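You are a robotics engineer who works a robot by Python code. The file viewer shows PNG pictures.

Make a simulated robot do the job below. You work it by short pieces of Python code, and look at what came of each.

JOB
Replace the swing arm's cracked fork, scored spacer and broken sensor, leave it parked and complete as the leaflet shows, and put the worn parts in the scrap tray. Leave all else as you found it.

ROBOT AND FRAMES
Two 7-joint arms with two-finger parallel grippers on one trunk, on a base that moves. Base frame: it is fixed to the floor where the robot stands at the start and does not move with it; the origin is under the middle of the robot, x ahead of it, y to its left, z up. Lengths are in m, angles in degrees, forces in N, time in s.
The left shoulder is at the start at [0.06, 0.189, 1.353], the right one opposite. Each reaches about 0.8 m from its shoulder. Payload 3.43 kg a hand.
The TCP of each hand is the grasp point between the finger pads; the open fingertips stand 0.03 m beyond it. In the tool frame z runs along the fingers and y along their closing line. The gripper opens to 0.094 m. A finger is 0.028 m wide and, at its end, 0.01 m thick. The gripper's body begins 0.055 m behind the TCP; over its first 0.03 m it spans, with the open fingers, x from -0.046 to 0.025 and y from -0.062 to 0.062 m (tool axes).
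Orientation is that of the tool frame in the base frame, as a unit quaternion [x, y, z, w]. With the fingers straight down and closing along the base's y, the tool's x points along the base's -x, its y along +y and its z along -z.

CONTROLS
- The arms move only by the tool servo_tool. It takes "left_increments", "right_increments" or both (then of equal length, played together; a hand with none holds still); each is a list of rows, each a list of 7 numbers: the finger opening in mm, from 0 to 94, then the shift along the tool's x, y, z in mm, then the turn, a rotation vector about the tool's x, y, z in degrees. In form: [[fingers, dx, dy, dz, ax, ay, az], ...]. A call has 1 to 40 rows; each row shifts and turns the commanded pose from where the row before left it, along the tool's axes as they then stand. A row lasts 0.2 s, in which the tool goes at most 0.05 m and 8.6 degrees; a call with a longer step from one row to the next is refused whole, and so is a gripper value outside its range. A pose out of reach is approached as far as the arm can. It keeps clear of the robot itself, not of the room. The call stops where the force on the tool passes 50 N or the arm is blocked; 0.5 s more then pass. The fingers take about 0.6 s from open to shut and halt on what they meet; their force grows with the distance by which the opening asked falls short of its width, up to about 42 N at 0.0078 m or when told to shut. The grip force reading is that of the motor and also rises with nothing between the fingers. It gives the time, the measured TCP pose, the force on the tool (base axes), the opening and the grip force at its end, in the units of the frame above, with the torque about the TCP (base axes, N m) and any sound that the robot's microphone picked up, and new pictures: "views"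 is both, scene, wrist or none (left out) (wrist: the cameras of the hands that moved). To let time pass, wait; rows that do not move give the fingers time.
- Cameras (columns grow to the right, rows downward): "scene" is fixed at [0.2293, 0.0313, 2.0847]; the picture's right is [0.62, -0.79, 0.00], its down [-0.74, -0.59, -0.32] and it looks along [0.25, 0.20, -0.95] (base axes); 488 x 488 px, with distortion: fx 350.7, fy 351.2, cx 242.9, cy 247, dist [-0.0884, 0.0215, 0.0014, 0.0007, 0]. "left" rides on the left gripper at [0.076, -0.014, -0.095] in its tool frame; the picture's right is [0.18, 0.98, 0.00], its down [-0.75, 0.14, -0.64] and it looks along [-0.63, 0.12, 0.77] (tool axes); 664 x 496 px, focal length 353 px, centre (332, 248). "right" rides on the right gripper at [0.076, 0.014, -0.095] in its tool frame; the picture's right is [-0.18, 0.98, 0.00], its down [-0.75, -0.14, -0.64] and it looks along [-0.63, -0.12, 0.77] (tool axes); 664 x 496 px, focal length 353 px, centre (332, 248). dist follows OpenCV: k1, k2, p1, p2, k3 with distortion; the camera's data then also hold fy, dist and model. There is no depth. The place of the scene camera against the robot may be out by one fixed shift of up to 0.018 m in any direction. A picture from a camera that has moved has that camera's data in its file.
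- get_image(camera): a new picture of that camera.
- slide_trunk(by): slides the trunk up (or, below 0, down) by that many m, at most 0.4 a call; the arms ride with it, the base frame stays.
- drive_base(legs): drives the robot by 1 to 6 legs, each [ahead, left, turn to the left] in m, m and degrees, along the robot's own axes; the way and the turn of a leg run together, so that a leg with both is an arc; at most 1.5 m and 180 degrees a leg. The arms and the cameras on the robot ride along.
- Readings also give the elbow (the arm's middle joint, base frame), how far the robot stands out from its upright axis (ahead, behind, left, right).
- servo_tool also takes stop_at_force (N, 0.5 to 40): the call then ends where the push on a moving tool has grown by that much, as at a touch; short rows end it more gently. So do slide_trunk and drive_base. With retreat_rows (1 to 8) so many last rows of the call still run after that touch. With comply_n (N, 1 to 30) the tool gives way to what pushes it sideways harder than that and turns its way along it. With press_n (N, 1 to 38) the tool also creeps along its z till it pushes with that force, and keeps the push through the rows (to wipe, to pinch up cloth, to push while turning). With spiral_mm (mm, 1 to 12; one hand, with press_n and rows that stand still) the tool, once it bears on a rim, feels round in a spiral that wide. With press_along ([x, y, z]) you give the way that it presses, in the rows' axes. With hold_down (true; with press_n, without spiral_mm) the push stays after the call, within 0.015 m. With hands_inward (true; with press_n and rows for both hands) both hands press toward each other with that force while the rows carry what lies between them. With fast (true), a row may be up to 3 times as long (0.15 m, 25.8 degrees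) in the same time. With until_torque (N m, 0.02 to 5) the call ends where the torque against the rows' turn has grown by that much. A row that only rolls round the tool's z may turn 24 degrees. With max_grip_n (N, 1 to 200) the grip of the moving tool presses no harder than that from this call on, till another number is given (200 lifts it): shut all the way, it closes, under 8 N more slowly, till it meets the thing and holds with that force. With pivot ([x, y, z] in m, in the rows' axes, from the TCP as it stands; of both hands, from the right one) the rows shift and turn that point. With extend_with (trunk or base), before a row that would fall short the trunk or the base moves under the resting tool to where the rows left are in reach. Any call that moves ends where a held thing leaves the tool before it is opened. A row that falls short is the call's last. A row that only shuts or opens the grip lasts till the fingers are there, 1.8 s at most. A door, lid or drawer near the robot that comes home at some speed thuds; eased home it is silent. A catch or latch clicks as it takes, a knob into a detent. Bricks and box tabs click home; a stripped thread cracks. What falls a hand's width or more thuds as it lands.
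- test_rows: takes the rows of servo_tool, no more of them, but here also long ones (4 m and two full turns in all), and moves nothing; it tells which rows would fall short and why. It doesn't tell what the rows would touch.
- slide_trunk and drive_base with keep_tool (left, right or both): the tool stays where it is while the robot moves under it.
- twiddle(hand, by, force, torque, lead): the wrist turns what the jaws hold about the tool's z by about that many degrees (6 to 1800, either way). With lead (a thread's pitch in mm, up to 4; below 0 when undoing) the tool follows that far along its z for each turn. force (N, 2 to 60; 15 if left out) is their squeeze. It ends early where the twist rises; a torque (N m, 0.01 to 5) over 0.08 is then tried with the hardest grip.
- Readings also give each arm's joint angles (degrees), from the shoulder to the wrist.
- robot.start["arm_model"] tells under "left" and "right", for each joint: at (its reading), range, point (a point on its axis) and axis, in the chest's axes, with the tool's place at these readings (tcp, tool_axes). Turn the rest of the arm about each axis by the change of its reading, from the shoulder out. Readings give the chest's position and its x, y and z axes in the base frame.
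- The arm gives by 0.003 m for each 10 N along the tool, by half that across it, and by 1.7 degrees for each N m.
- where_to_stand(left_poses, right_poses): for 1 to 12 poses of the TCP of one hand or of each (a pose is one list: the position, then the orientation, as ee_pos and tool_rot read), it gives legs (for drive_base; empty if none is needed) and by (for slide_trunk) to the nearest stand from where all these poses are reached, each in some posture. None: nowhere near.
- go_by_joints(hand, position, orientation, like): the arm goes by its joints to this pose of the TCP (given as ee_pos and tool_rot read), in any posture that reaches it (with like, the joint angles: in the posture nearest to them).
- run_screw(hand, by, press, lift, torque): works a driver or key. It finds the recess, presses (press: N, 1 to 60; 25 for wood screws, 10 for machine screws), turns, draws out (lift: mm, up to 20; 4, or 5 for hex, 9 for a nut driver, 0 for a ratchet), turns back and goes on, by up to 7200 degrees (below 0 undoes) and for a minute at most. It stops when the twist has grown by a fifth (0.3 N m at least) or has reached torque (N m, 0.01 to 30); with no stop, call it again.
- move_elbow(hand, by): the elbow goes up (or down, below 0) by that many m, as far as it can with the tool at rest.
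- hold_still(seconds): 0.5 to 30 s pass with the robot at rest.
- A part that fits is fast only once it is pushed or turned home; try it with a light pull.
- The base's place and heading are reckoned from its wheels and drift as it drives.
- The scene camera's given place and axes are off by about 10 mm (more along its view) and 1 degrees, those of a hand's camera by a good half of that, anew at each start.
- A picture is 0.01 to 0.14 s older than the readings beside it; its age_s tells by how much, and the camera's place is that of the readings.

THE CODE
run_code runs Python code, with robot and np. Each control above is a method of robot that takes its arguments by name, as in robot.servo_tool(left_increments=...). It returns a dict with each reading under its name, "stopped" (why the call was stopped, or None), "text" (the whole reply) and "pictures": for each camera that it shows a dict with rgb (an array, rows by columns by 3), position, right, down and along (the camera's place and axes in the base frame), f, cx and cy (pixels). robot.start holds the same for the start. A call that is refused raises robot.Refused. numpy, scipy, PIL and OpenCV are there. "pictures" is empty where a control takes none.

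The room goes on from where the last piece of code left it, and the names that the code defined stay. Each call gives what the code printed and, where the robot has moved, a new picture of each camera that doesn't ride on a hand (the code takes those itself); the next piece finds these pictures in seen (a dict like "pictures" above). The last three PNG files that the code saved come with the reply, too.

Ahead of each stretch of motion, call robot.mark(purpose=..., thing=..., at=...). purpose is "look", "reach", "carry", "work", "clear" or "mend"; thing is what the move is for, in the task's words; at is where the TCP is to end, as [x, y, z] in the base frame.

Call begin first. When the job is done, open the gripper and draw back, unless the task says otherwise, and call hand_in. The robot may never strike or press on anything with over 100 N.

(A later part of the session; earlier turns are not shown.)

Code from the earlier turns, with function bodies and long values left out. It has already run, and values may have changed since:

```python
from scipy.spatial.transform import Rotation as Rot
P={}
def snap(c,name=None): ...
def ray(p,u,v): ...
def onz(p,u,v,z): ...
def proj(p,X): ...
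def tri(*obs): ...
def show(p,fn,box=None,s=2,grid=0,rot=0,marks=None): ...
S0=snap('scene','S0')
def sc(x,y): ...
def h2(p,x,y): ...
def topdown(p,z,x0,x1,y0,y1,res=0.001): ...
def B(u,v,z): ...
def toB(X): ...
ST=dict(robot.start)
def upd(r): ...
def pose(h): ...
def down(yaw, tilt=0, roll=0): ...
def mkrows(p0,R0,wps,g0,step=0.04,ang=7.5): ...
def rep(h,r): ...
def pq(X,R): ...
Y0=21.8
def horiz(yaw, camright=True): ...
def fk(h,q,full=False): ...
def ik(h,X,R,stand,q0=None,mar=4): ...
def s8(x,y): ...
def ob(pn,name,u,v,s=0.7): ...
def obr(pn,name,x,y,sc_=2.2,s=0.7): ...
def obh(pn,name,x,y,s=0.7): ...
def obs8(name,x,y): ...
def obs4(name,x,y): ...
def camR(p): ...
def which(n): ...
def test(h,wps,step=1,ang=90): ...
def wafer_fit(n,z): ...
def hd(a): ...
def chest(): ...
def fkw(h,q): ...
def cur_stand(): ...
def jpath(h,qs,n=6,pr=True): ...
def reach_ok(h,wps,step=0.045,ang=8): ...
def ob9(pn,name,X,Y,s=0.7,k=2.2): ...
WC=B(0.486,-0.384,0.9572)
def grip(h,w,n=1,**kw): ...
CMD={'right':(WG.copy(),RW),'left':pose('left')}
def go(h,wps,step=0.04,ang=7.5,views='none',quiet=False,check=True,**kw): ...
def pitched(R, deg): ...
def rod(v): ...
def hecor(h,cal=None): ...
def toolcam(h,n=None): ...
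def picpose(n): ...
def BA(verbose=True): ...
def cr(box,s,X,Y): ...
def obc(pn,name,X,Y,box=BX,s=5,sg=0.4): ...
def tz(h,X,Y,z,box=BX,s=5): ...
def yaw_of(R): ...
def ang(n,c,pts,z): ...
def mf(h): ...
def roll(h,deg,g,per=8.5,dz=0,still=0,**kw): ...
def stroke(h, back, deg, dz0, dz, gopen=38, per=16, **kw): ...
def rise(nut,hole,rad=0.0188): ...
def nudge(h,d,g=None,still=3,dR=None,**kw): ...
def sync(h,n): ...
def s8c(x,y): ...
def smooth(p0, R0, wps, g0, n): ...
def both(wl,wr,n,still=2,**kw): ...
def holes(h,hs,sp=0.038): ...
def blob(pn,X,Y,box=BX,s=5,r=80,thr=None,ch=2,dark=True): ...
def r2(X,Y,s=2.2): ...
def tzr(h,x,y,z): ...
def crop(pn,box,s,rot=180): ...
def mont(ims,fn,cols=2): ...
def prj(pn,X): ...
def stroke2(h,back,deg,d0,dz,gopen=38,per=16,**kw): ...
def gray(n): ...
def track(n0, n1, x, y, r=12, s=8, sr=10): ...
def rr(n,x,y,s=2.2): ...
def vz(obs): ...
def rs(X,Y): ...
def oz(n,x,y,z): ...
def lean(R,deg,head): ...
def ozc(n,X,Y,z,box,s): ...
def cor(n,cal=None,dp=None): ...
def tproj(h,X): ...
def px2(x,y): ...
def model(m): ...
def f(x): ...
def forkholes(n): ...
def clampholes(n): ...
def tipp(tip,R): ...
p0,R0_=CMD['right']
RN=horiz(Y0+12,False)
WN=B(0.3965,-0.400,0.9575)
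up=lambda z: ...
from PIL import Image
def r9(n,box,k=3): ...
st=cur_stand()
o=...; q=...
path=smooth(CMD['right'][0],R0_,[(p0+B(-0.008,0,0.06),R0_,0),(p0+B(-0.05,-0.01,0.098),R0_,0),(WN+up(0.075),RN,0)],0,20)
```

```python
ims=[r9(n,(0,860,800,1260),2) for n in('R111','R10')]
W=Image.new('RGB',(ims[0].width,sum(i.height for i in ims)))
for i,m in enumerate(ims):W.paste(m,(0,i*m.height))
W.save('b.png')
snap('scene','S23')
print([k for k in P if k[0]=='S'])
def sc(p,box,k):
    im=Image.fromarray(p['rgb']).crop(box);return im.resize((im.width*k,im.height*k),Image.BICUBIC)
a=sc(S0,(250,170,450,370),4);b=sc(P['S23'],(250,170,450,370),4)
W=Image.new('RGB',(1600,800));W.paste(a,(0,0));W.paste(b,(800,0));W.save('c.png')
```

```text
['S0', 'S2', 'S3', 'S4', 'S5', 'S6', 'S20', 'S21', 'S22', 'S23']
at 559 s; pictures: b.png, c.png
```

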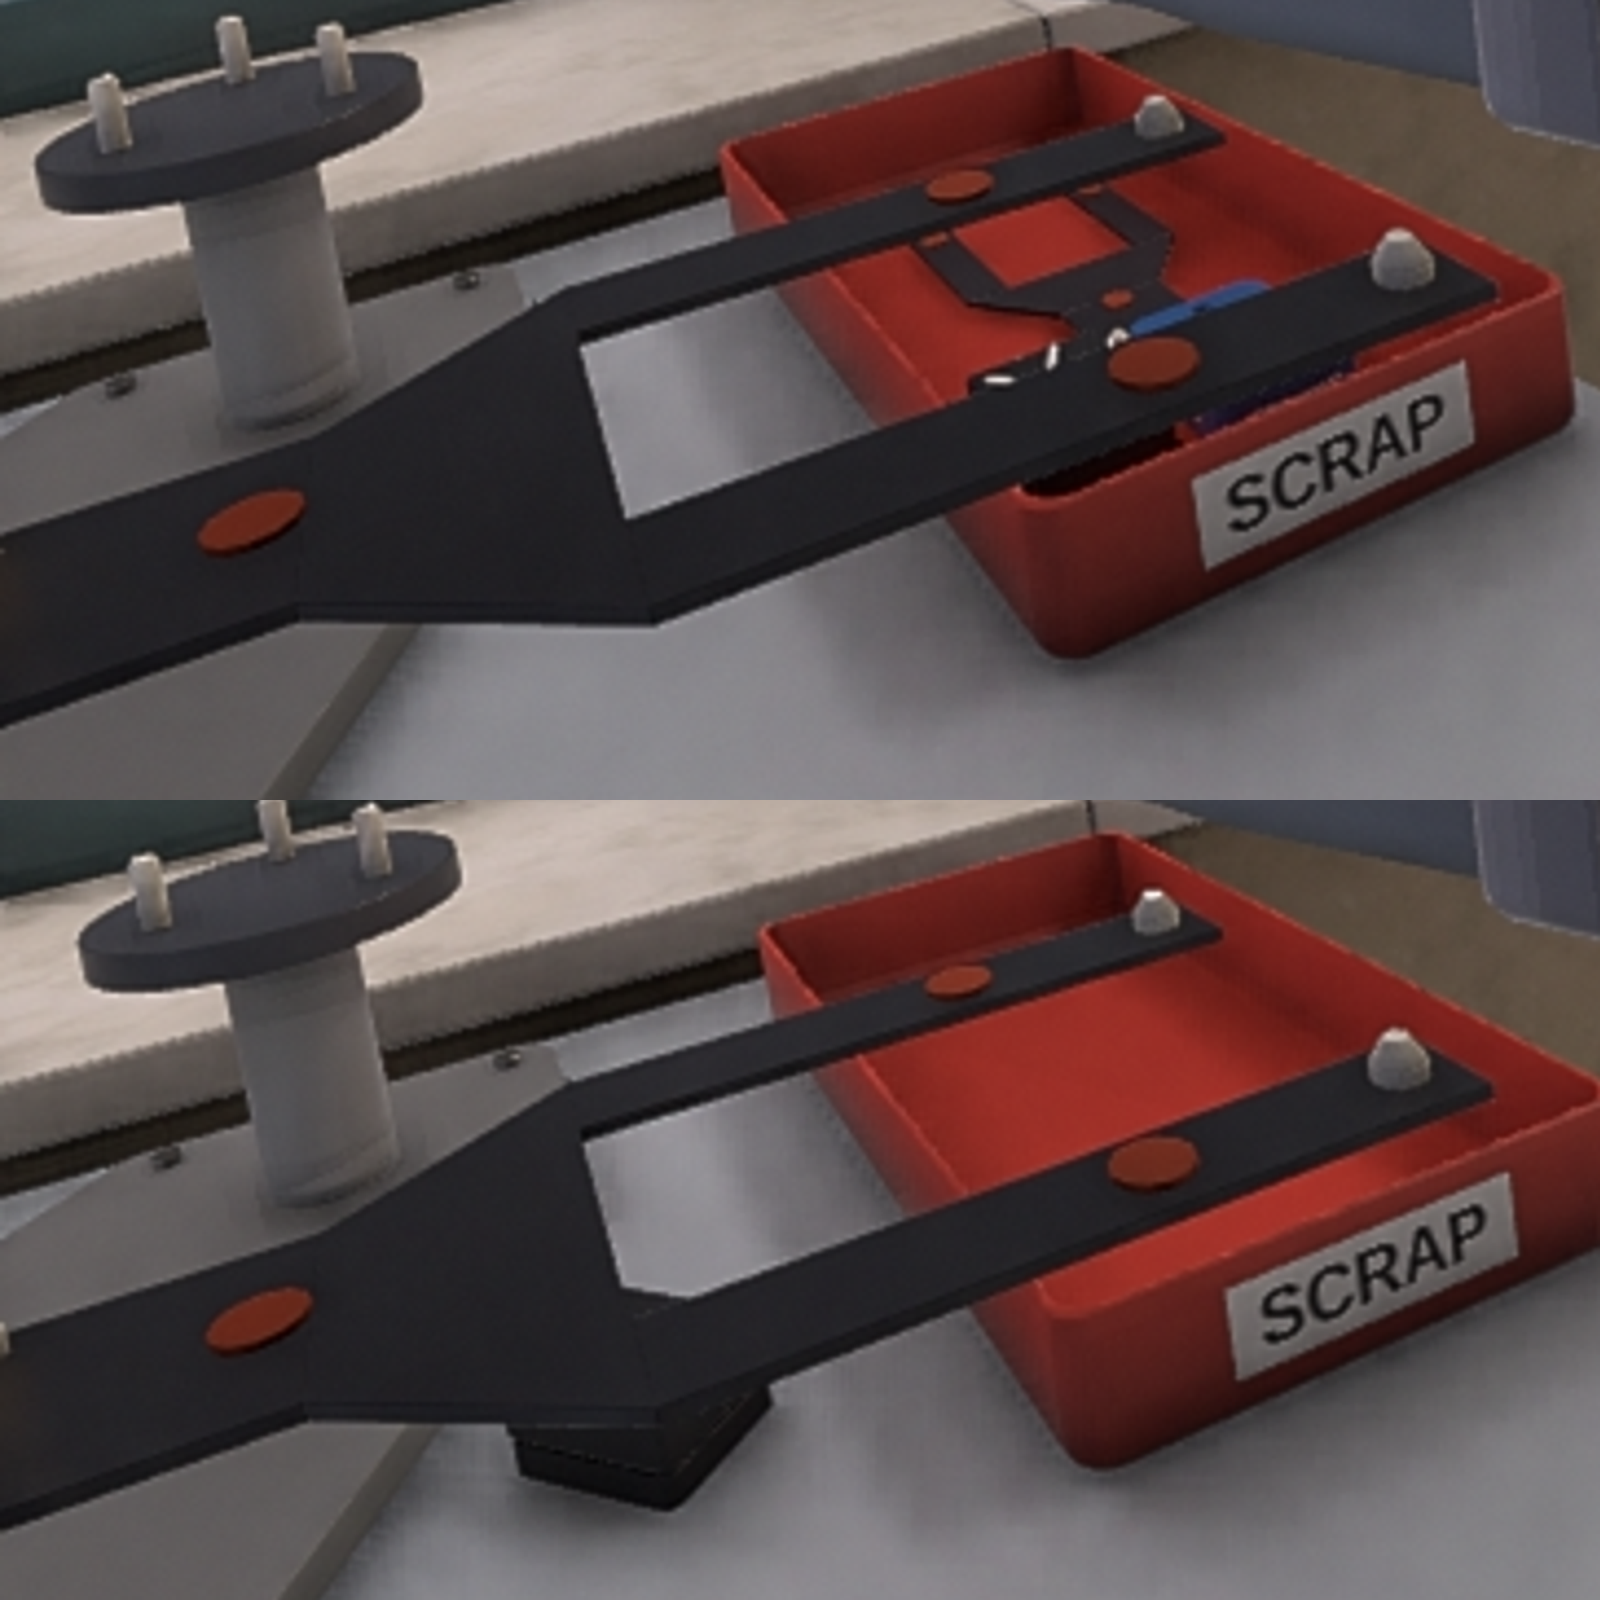

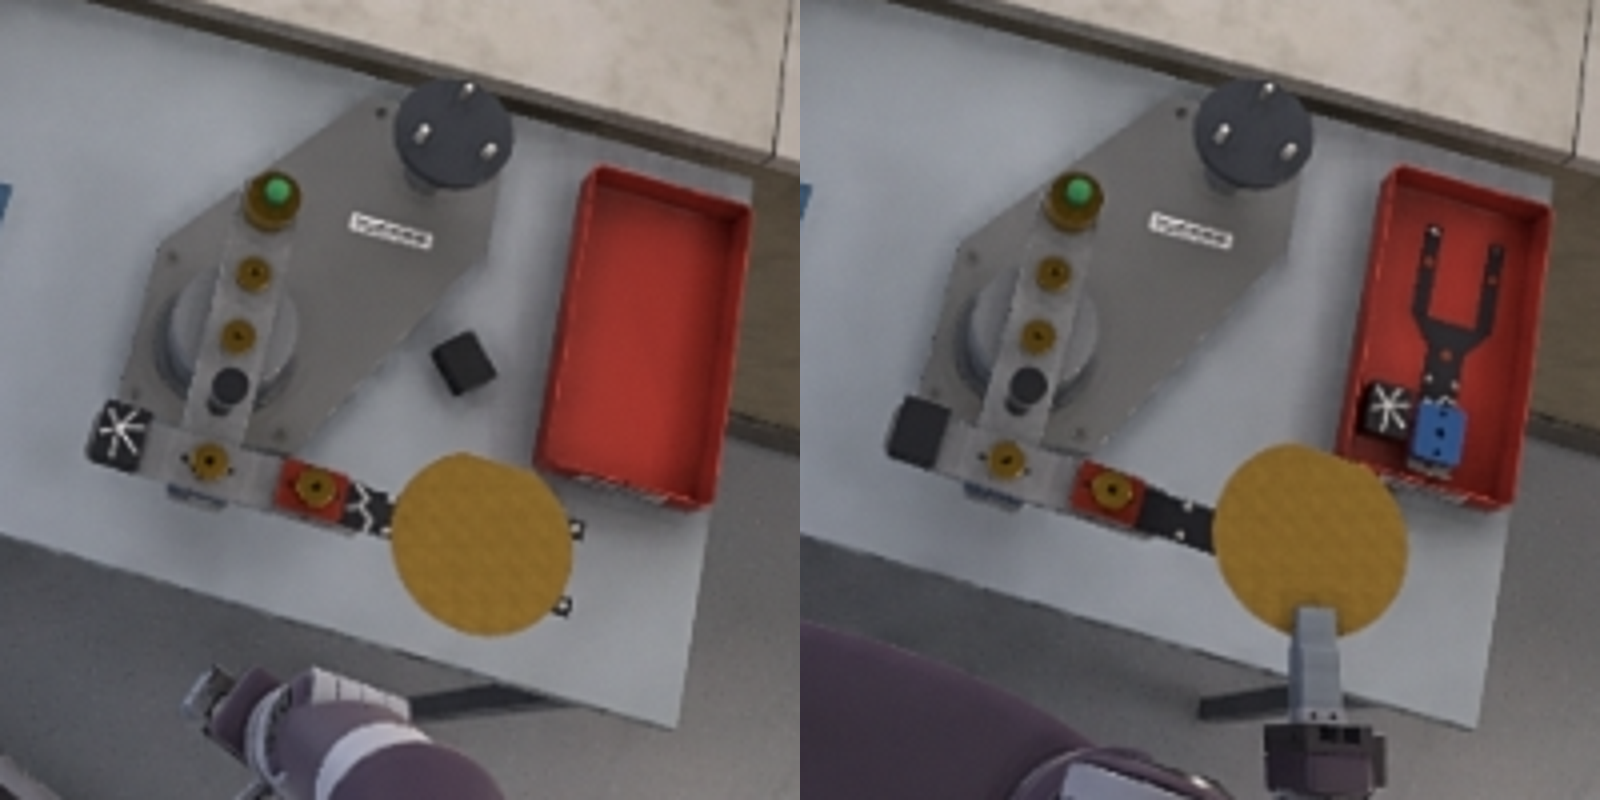

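```python
from scipy.optimize import least_squares
def raw(X,Y): return np.array([664-Y/2.2-.5,X/2.2-.5])
def c2(x,y): return raw(x/2,860+y/2)
def cent(n,uv,rad=9):
    im=P[n]['rgb'].astype(float);x,y=uv
    x0,x1,y0,y1=int(x-rad),int(x+rad+1),int(y-rad-5),int(y+rad+6)
    s=im[y0:y1,x0:x1];m=np.clip((s[...,0]-s[...,1]-15)/45,0,1)
    from scipy import ndimage as ni
    lab,_=ni.label(m>0.3);k=lab[int(round(y))-y0,int(round(x))-x0];mk=ni.binary_dilation(lab==k)
    m=m*mk;yy,xx=np.mgrid[y0:y1,x0:x1]
    return np.array([(xx*m).sum(),(yy*m).sum()])/m.sum()
fo=dict(tB=((1154,91),.9635),bB=((1157,118),.9555),tF=((1396,229),.9635),bF=((1399,272),.9555),rB=((958,181),.956),rF=((1154,362),.956),rN=((260,520),.956),thB=((582,341),.952),oF=((660,625),.952),nk=((306,622),.952))
fn=dict(tB=(1157,97),bB=(1160,124),tF=(1400,230),bF=(1403,272),rB=(959,185),rF=(1155,362),rN=(252,520),thB=(580,346),oF=(655,624),nk=(300,621))
uo={k:c2(*v[0]) for k,v in fo.items()};un={k:c2(*v) for k,v in fn.items()}
for k in('rB','rF','rN'):
    a,b=cent('R10',uo[k]),cent('R111',un[k]);print(k,a-uo[k],b-un[k]);uo[k],un[k]=a,b
X3={k:onz(cor('R10'),*uo[k],fo[k][1]) for k in fo}
for k in X3:print(k,toB(X3[k]))
def proj(p,X):
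    d=X-p['position'];return np.array([p['cx']+p['f']*d@p['right']/(d@p['along']),p['cy']+p['f']*d@p['down']/(d@p['along'])])
def fitfork(n,un,sz=0.0015):
    pc=cor(n)
    def T(x,X): return Rot.from_rotvec([0,0,x[3]]).apply(X-WC)+WC+x[:3]
    def f(x): return np.r_[np.concatenate([(proj(pc,T(x,X3[k]))-un[k])/(0.2 if k[0]=='r' else 0.5) for k in un]),x[2]/sz]
    s=least_squares(f,np.zeros(4),x_scale=[1e-3]*3+[1e-2]);return s.x,s.fun,T
x,res,T=fitfork('R111',un);print('shift',toB(x[:3])*1000,'yaw',np.degrees(x[3]),res.round(1))
p9,R9_=picpose('R9');pn,Rn=picpose('R111')
tg=T(x,p9);print('now',toB(pn),(Rn*RN.inv()).as_rotvec(degrees=True),'target',toB(tg))
```

```text
rB [ 3.6101 -2.4878] [ 3.5976 -2.5665]
rF [ 2.1556 -2.7236] [-0.2724 -0.277 ]
rN [-0.0808 -0.2847] [-0.4556 -0.1936]
tB [ 0.5092 -0.4526  0.9635]
bB [ 0.5184 -0.4567  0.9555]
tF [ 0.4472 -0.4514  0.9635]
bF [ 0.4521 -0.4543  0.9555]
rB [ 0.5243 -0.4234  0.956 ]
rF [ 0.455  -0.4213  0.956 ]
rN [ 0.4867 -0.3313  0.956 ]
thB [ 0.5136 -0.3673  0.952 ]
oF [ 0.4479 -0.366   0.952 ]
nk [ 0.4708 -0.3356  0.952 ]
shift [-9.127   0.7622  0.597 ] yaw -2.1571793935193004 [ 0.4  1.5 -0.1  1.6 -0.3  2.4 -1.5  2.5 -2.4  4.2  8.4 -7.  -3.3  0.9 -0.4  0.7 -2.6  0.7 -2.8 -0.9  0.4]
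now [ 0.3961 -0.3989  1.0314] [ 0.3611 -0.3789 -0.0435] target [ 0.3942 -0.3987  0.9581]
at 559 s; pictures: none, as the robot has not moved
```

```python
uo={k:c2(*v[0]) for k,v in fo.items()};un={k:c2(*v) for k,v in fn.items()}
X3={k:onz(cor('R10'),*uo[k],fo[k][1]) for k in fo}
for sz in(0.0015,0.0003,0.01):
    x,res,T=fitfork('R111',un,sz);print('shift',toB(x[:3])*1000,'yaw',np.degrees(x[3]),res.round(1))
    tg=T(x,p9);print('now',toB(pn),'target',toB(tg))
```

```text
shift [-8.147   0.8259  0.5895] yaw -2.138943322900479 [ 1.1 -0.2  0.5 -0.   0.9 -0.3 -0.3 -0.1 -0.2  0.3  0.1 -0.2 -0.5  0.9  0.7 -0.1 -0.1 -0.5 -0.6 -1.2  0.4]
now [ 0.3961 -0.3989  1.0314] target [ 0.3952 -0.3986  0.9581]
shift [-8.0664  0.8098  0.534 ] yaw -2.1353290596263537 [ 1.  -0.2  0.5 -0.1  0.8 -0.4 -0.4 -0.2 -0.4  0.3 -0.1 -0.3 -0.6  1.2  0.6 -0.  -0.1 -0.4 -0.6 -1.   1.8]
now [ 0.3961 -0.3989  1.0314] target [ 0.3952 -0.3986  0.9581]
shift [-8.1506  0.8266  0.592 ] yaw -2.139106522494433 [ 1.1 -0.2  0.5 -0.   0.9 -0.3 -0.3 -0.1 -0.2  0.3  0.1 -0.2 -0.5  0.9  0.7 -0.1 -0.1 -0.5 -0.6 -1.2  0.1]
now [ 0.3961 -0.3989  1.0314] target [ 0.3952 -0.3986  0.9581]
at 559 s; pictures: none, as the robot has not moved
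```

```python
x,res,T=fitfork('R111',un)
TG=T(x,p9)+RN.apply([0,0,0.0011])
RT=Rot.from_rotvec([0,0,x[3]])*R9_
print(toB(TG),(RT*RN.inv()).as_rotvec(degrees=True))
sync('right','R111')
RT2=horiz(Y0+11.95,False)
robot.mark(purpose='carry',thing='wafer',at=[float(v) for v in TG])
r=go('right',smooth(*CMD['right'],[(TG+up(0.014),RT2,0)],0,6))
print(ST['right_joint angles'],toB(np.array(ST['right_elbow'])))
snap('right','R112')
show(P['R112'],'a.png',s=2.2,rot=90)
show(P['R9'],'b.png',s=2.2,rot=90)
```

```text
[ 0.3962 -0.3984  0.9581] [ 0.3434  0.2885 -0.0579]
right stop: None | B [ 0.396  -0.4001  0.9701] F [-0.1, 0.4, 0.1] T [0.01, 0.03, 0.02] w 0.0003 gf 4.2
    ["right joints allow a turn about the tool's z of: [100.0, -250.0]", 'stops so far: 1']
    meas-target mm [-0.1994 -1.6937 -2.0147] deg [-0.07  0.04 -0.1 ]
[94.7, 48.7, 81.0, 62.9, -106.4, -86.4, 77.8] [ 0.1943 -0.4677  1.2421]
at 560 s; pictures: scene, a.png, b.png
```

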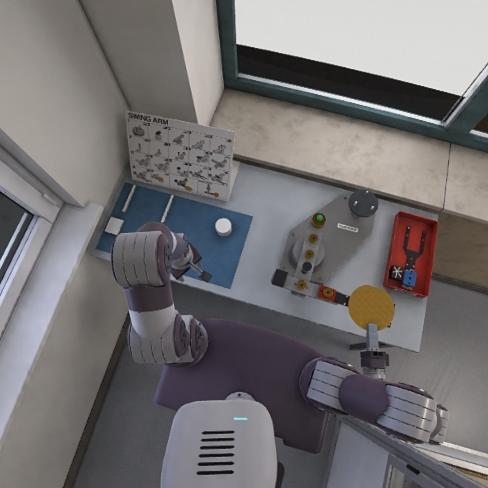

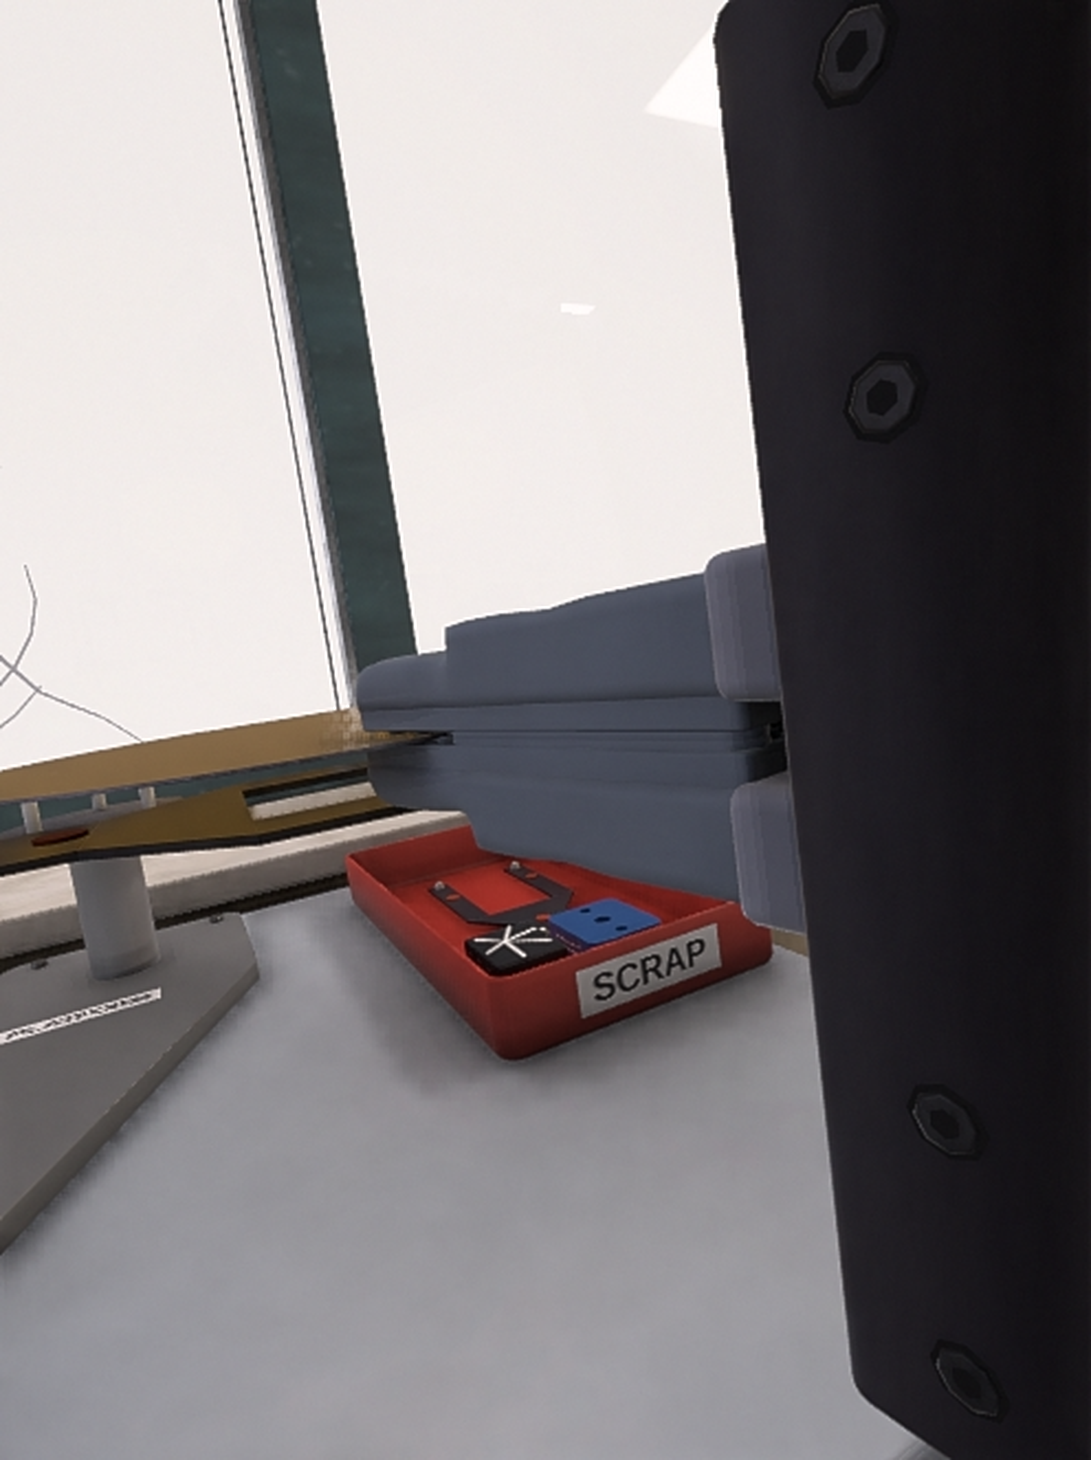

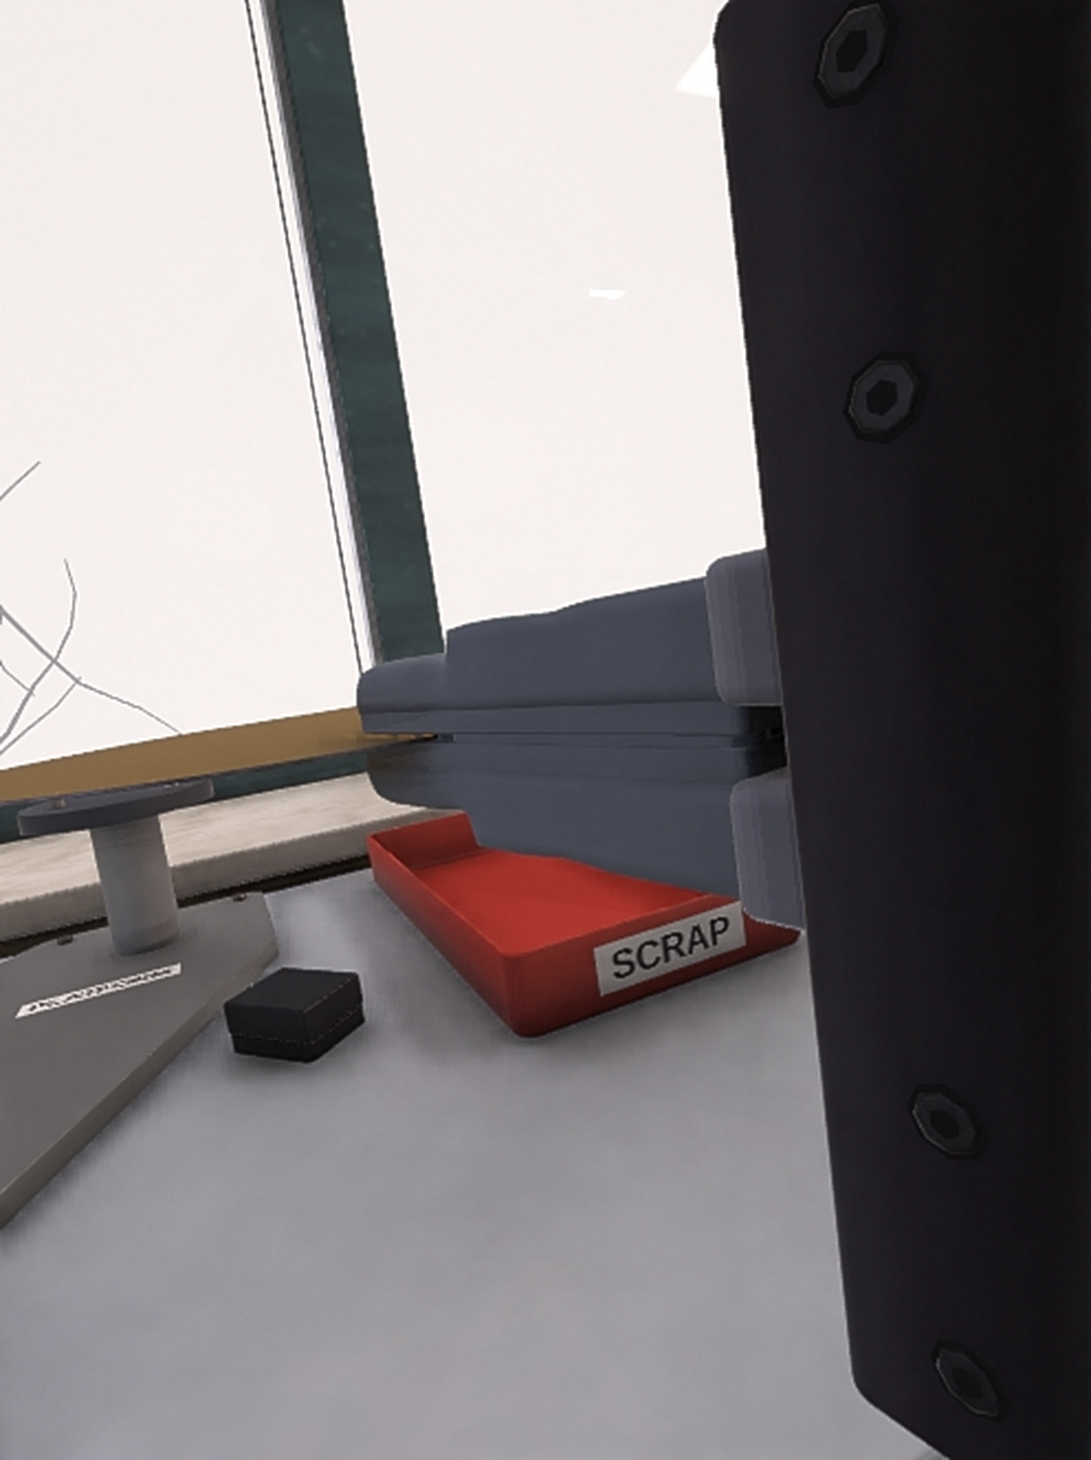

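```python
pn,Rn=picpose('R112');print('now',toB(pn),(Rn*RT2.inv()).as_rotvec(degrees=True),'to go',toB(TG-pn)*1000)
from PIL import ImageDraw
im=r9('R112',(0,740,400,900),4);d=ImageDraw.Draw(im)
pc=cor('R112')
for k in X3:
    u=proj(pc,T(x,X3[k]));Xs=((u[1]+.5)*2.2)*4;Ys=((664-.5-u[0])*2.2-740)*4
    print(k,round(Xs),round(Ys));d.line([Xs-8,Ys,Xs+8,Ys],fill='cyan');d.line([Xs,Ys-8,Xs,Ys+8],fill='cyan')
im.save('a.png')
snap('scene','S24')
a=sc(S0,(320,265,420,345),8);b=sc(P['S24'],(320,265,420,345),8)
W=Image.new('RGB',(1600,640));W.paste(a,(0,0));W.paste(b,(800,0));W.save('c.png')
```

```text
now [ 0.3967 -0.3992  0.9703] [0.1563 0.1101 0.0159] to go [ -0.4544   0.8455 -12.2344]
tB 2195 -149
bB 2207 -54
tF 2662 -134
bF 2673 -3
rB 1785 20
rF 2146 98
rN 256 380
thB 983 242
oF 1062 434
nk 329 499
at 560 s; pictures: a.png, c.png
```

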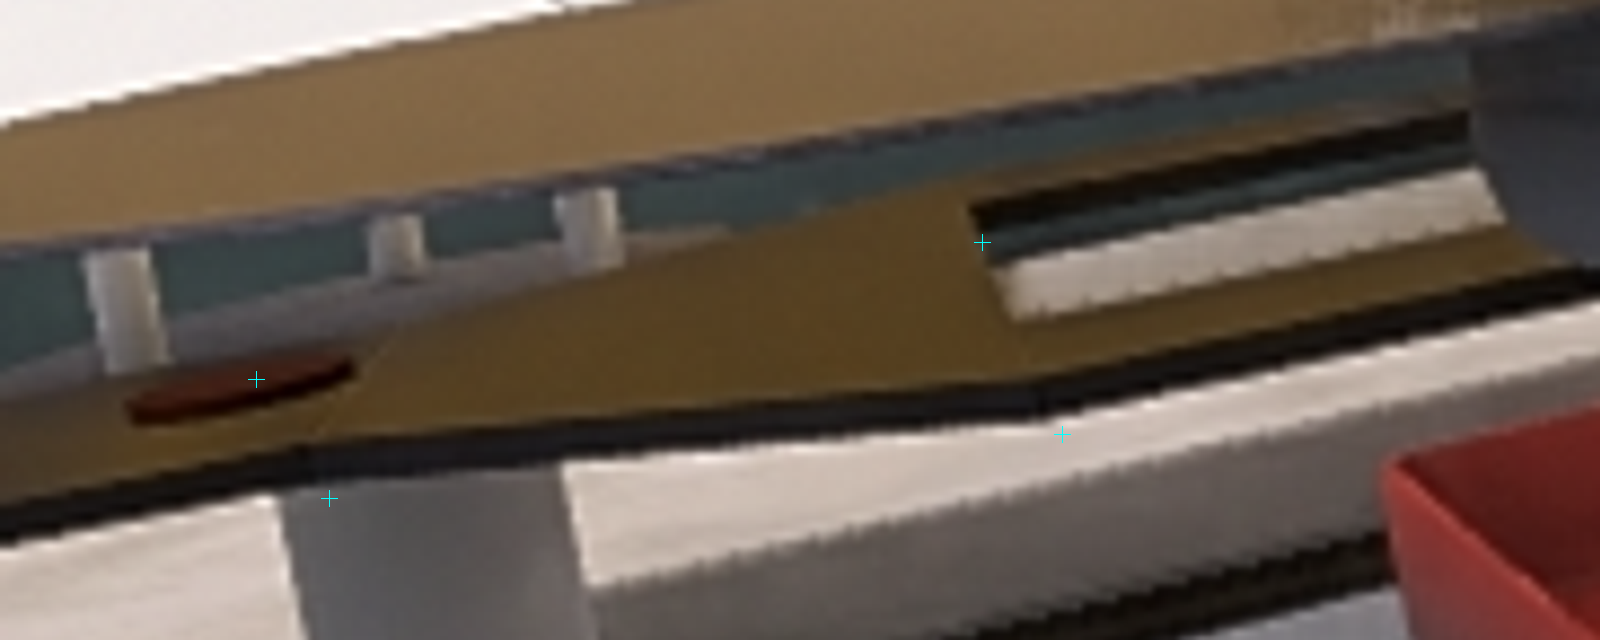

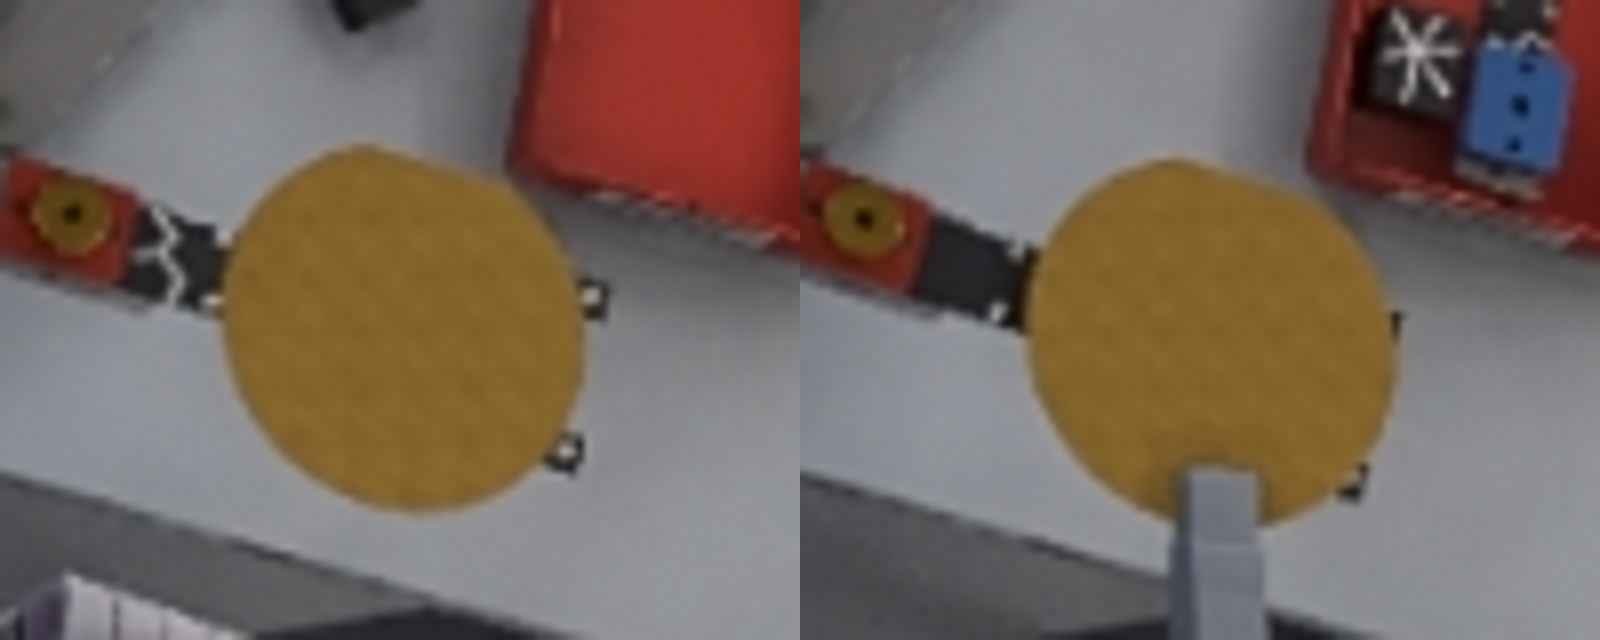

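```python
from scipy import ndimage as ni
def stack(n=8):
    return np.mean([snap('scene')['rgb'].astype(float) for _ in range(n)],0)
A24=stack()
def wafer(img,c,z,skip=()):
    g=img[...,0]-img[...,2];out=[]
    for a in range(0,360,4):
        if any(lo<=a<=hi for lo,hi in skip):continue
        d=np.array([np.cos(np.radians(a)),np.sin(np.radians(a))]);t=np.arange(17,30,0.05)
        v=ni.map_coordinates(g,[c[1]+d[1]*t,c[0]+d[0]*t],order=1)
        hi_=v[:40].mean();k=np.argmax(v<hi_*0.5)
        e=np.array(c)+d*t[k];out.append(toB(onz(cor('S0'),e[0],e[1],z))[:2])
    out=np.array(out)
    s=least_squares(lambda x:np.linalg.norm(out-x[:2],axis=1)-x[2],[*out.mean(0),0.075],loss='soft_l1',f_scale=0.0005)
    return s.x,np.std(s.fun)
sk=((75,105),(250,310))
print('old',wafer(S0['rgb'].astype(float),(370.2,305.8),0.958,sk))
print('now',wafer(A24,(371.3,307.3),0.9705,sk))
ims=[sc(P[n],(330,275,410,335),10) for n in('S0','S20','S21','S22')]
W=Image.new('RGB',(1600,1200))
for i,m in enumerate(ims):W.paste(m,(800*(i%2),600*(i//2)))
W.save('c.png')
Image.fromarray(A24.astype(np.uint8)).crop((330,275,410,335)).resize((1600,1200),Image.BICUBIC).save('b.png')
```

```text
old (array([ 0.485 , -0.3828,  0.0744]), np.float64(0.0003945875198451138))
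now (array([ 0.4767, -0.383 ,  0.0744]), np.float64(0.0004433835216751402))
at 560 s; pictures: c.png, b.png
```

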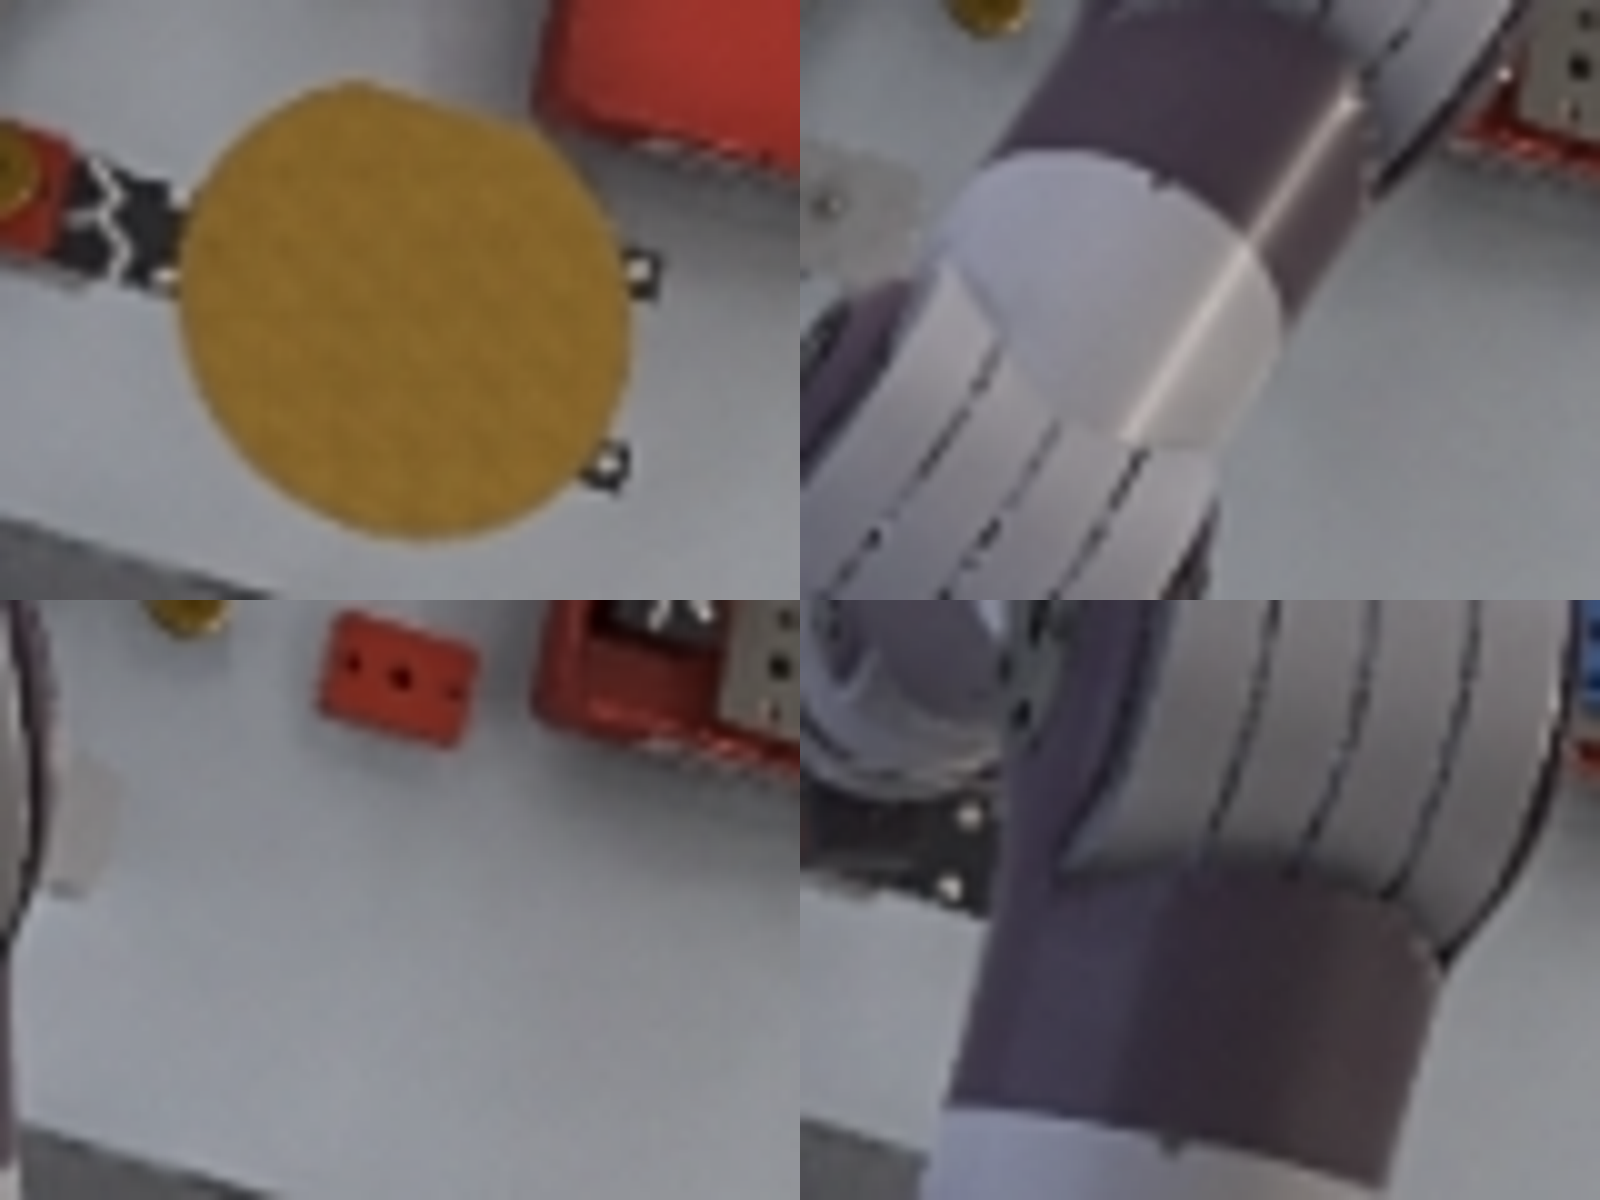

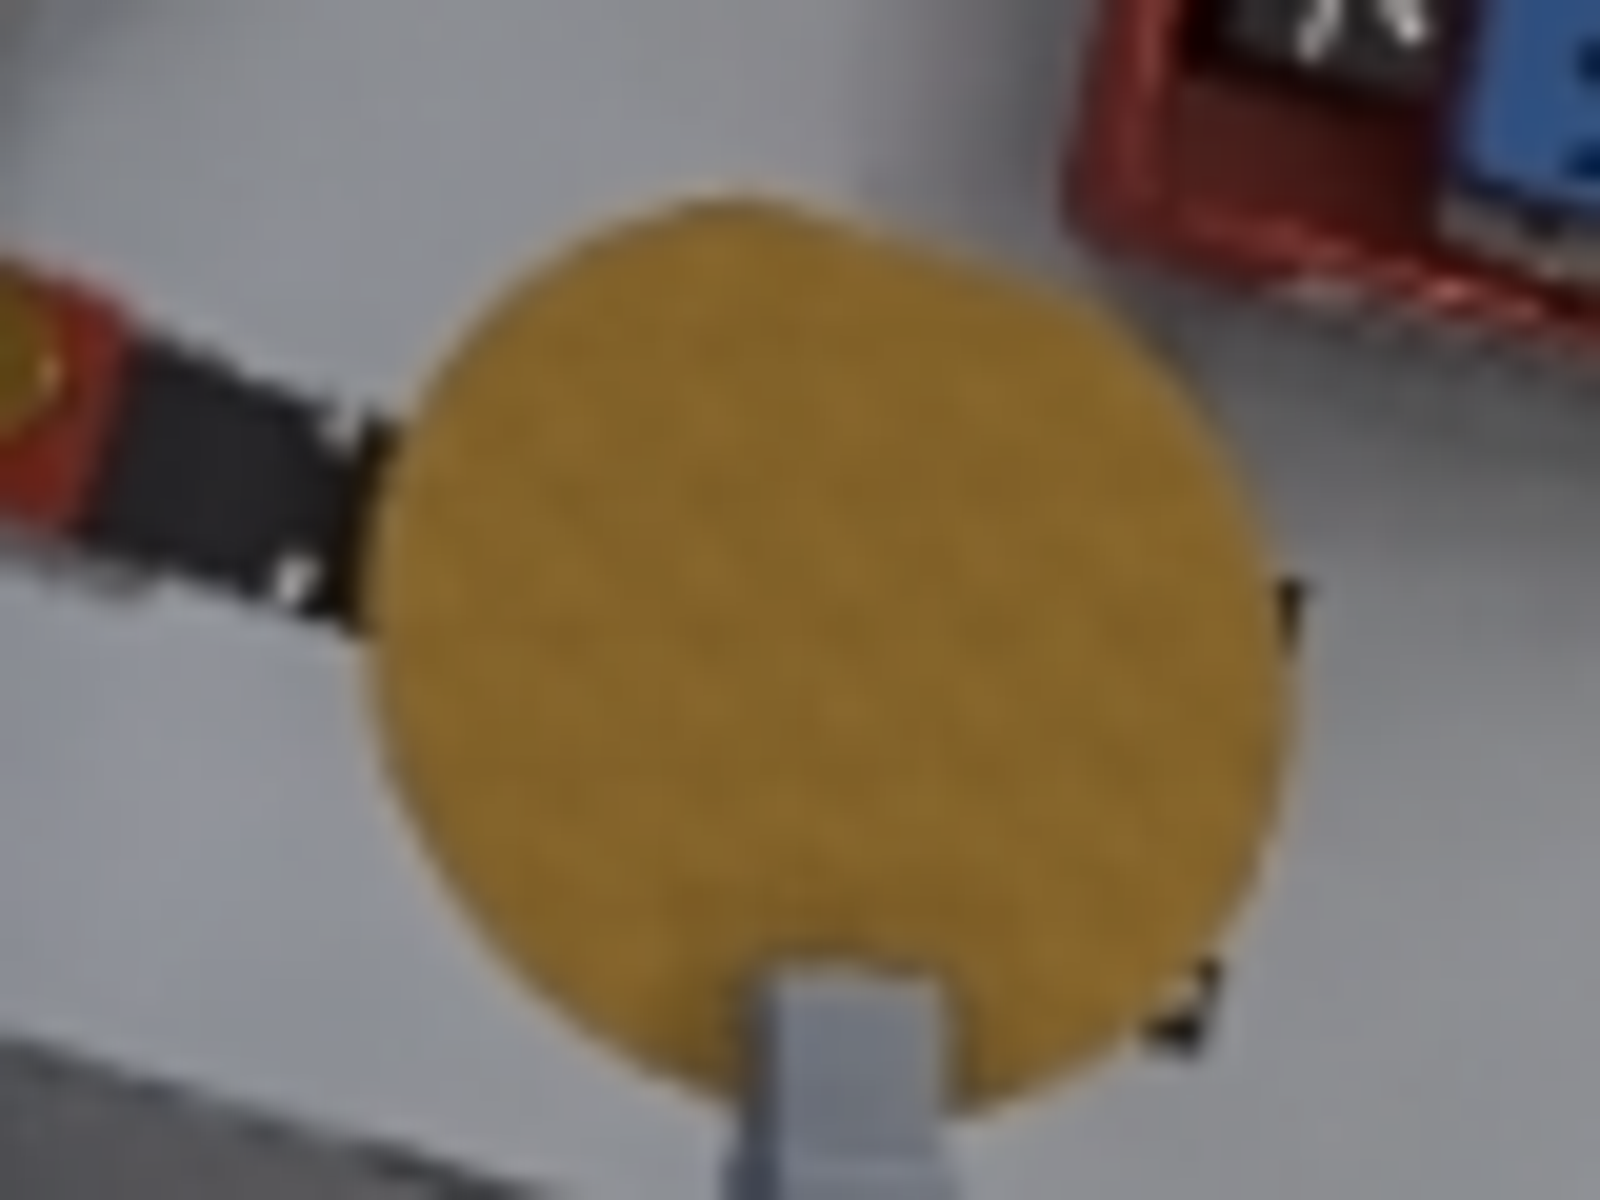

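```python
sync('right','R112')
pn,Rn=CMD['right']
TG2=pn+B(-0.0004,0.0015,0);TG2[2]=TG[2]
robot.mark(purpose='carry',thing='wafer',at=[float(v) for v in TG2])
r=go('right',[(TG2+up(0.009),Rn,0,0.004),(TG2+up(0.003),Rn,0,0.003),(TG2+up(-0.0005),Rn,0,0.002)],stop_at_force=2.5)
snap('right','R113');pn,Rn2=picpose('R113');print('pic',toB(pn),toB(TG2))
ims=[r9(n,(0,680,520,860)) for n in('R113','R9','R112')]
W=Image.new('RGB',(ims[0].width,sum(i.height for i in ims)))
for i,m in enumerate(ims):W.paste(m,(0,i*m.height))
W.save('b.png')
A25=stack();print('now',wafer(A25,(370,307.8),0.9585,sk))
a=sc(S0,(330,275,410,335),10);b=Image.fromarray(A25.astype(np.uint8)).crop((330,275,410,335)).resize((800,600),Image.BICUBIC)
W=Image.new('RGB',(1600,600));W.paste(a,(0,0));W.paste(b,(800,0));W.save('c.png')
```

```text
right stop: None | B [ 0.3957 -0.3979  0.9597] F [0.1, 0.3, -0.2] T [0.01, -0.01, -0.02] w 0.0003 gf 4.6
    ["right joints allow a turn about the tool's z of: [100.0, -250.0]", 'stops so far: 1']
    meas-target mm [-0.5696 -0.1756  2.0853] deg [ 0.02 -0.11 -0.23]
pic [ 0.3947 -0.3976  0.9589] [ 0.3963 -0.3977  0.9581]
now (array([ 0.475 , -0.3809,  0.0745]), np.float64(0.00037667206983368234))
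at 562 s; pictures: scene, b.png, c.png
```

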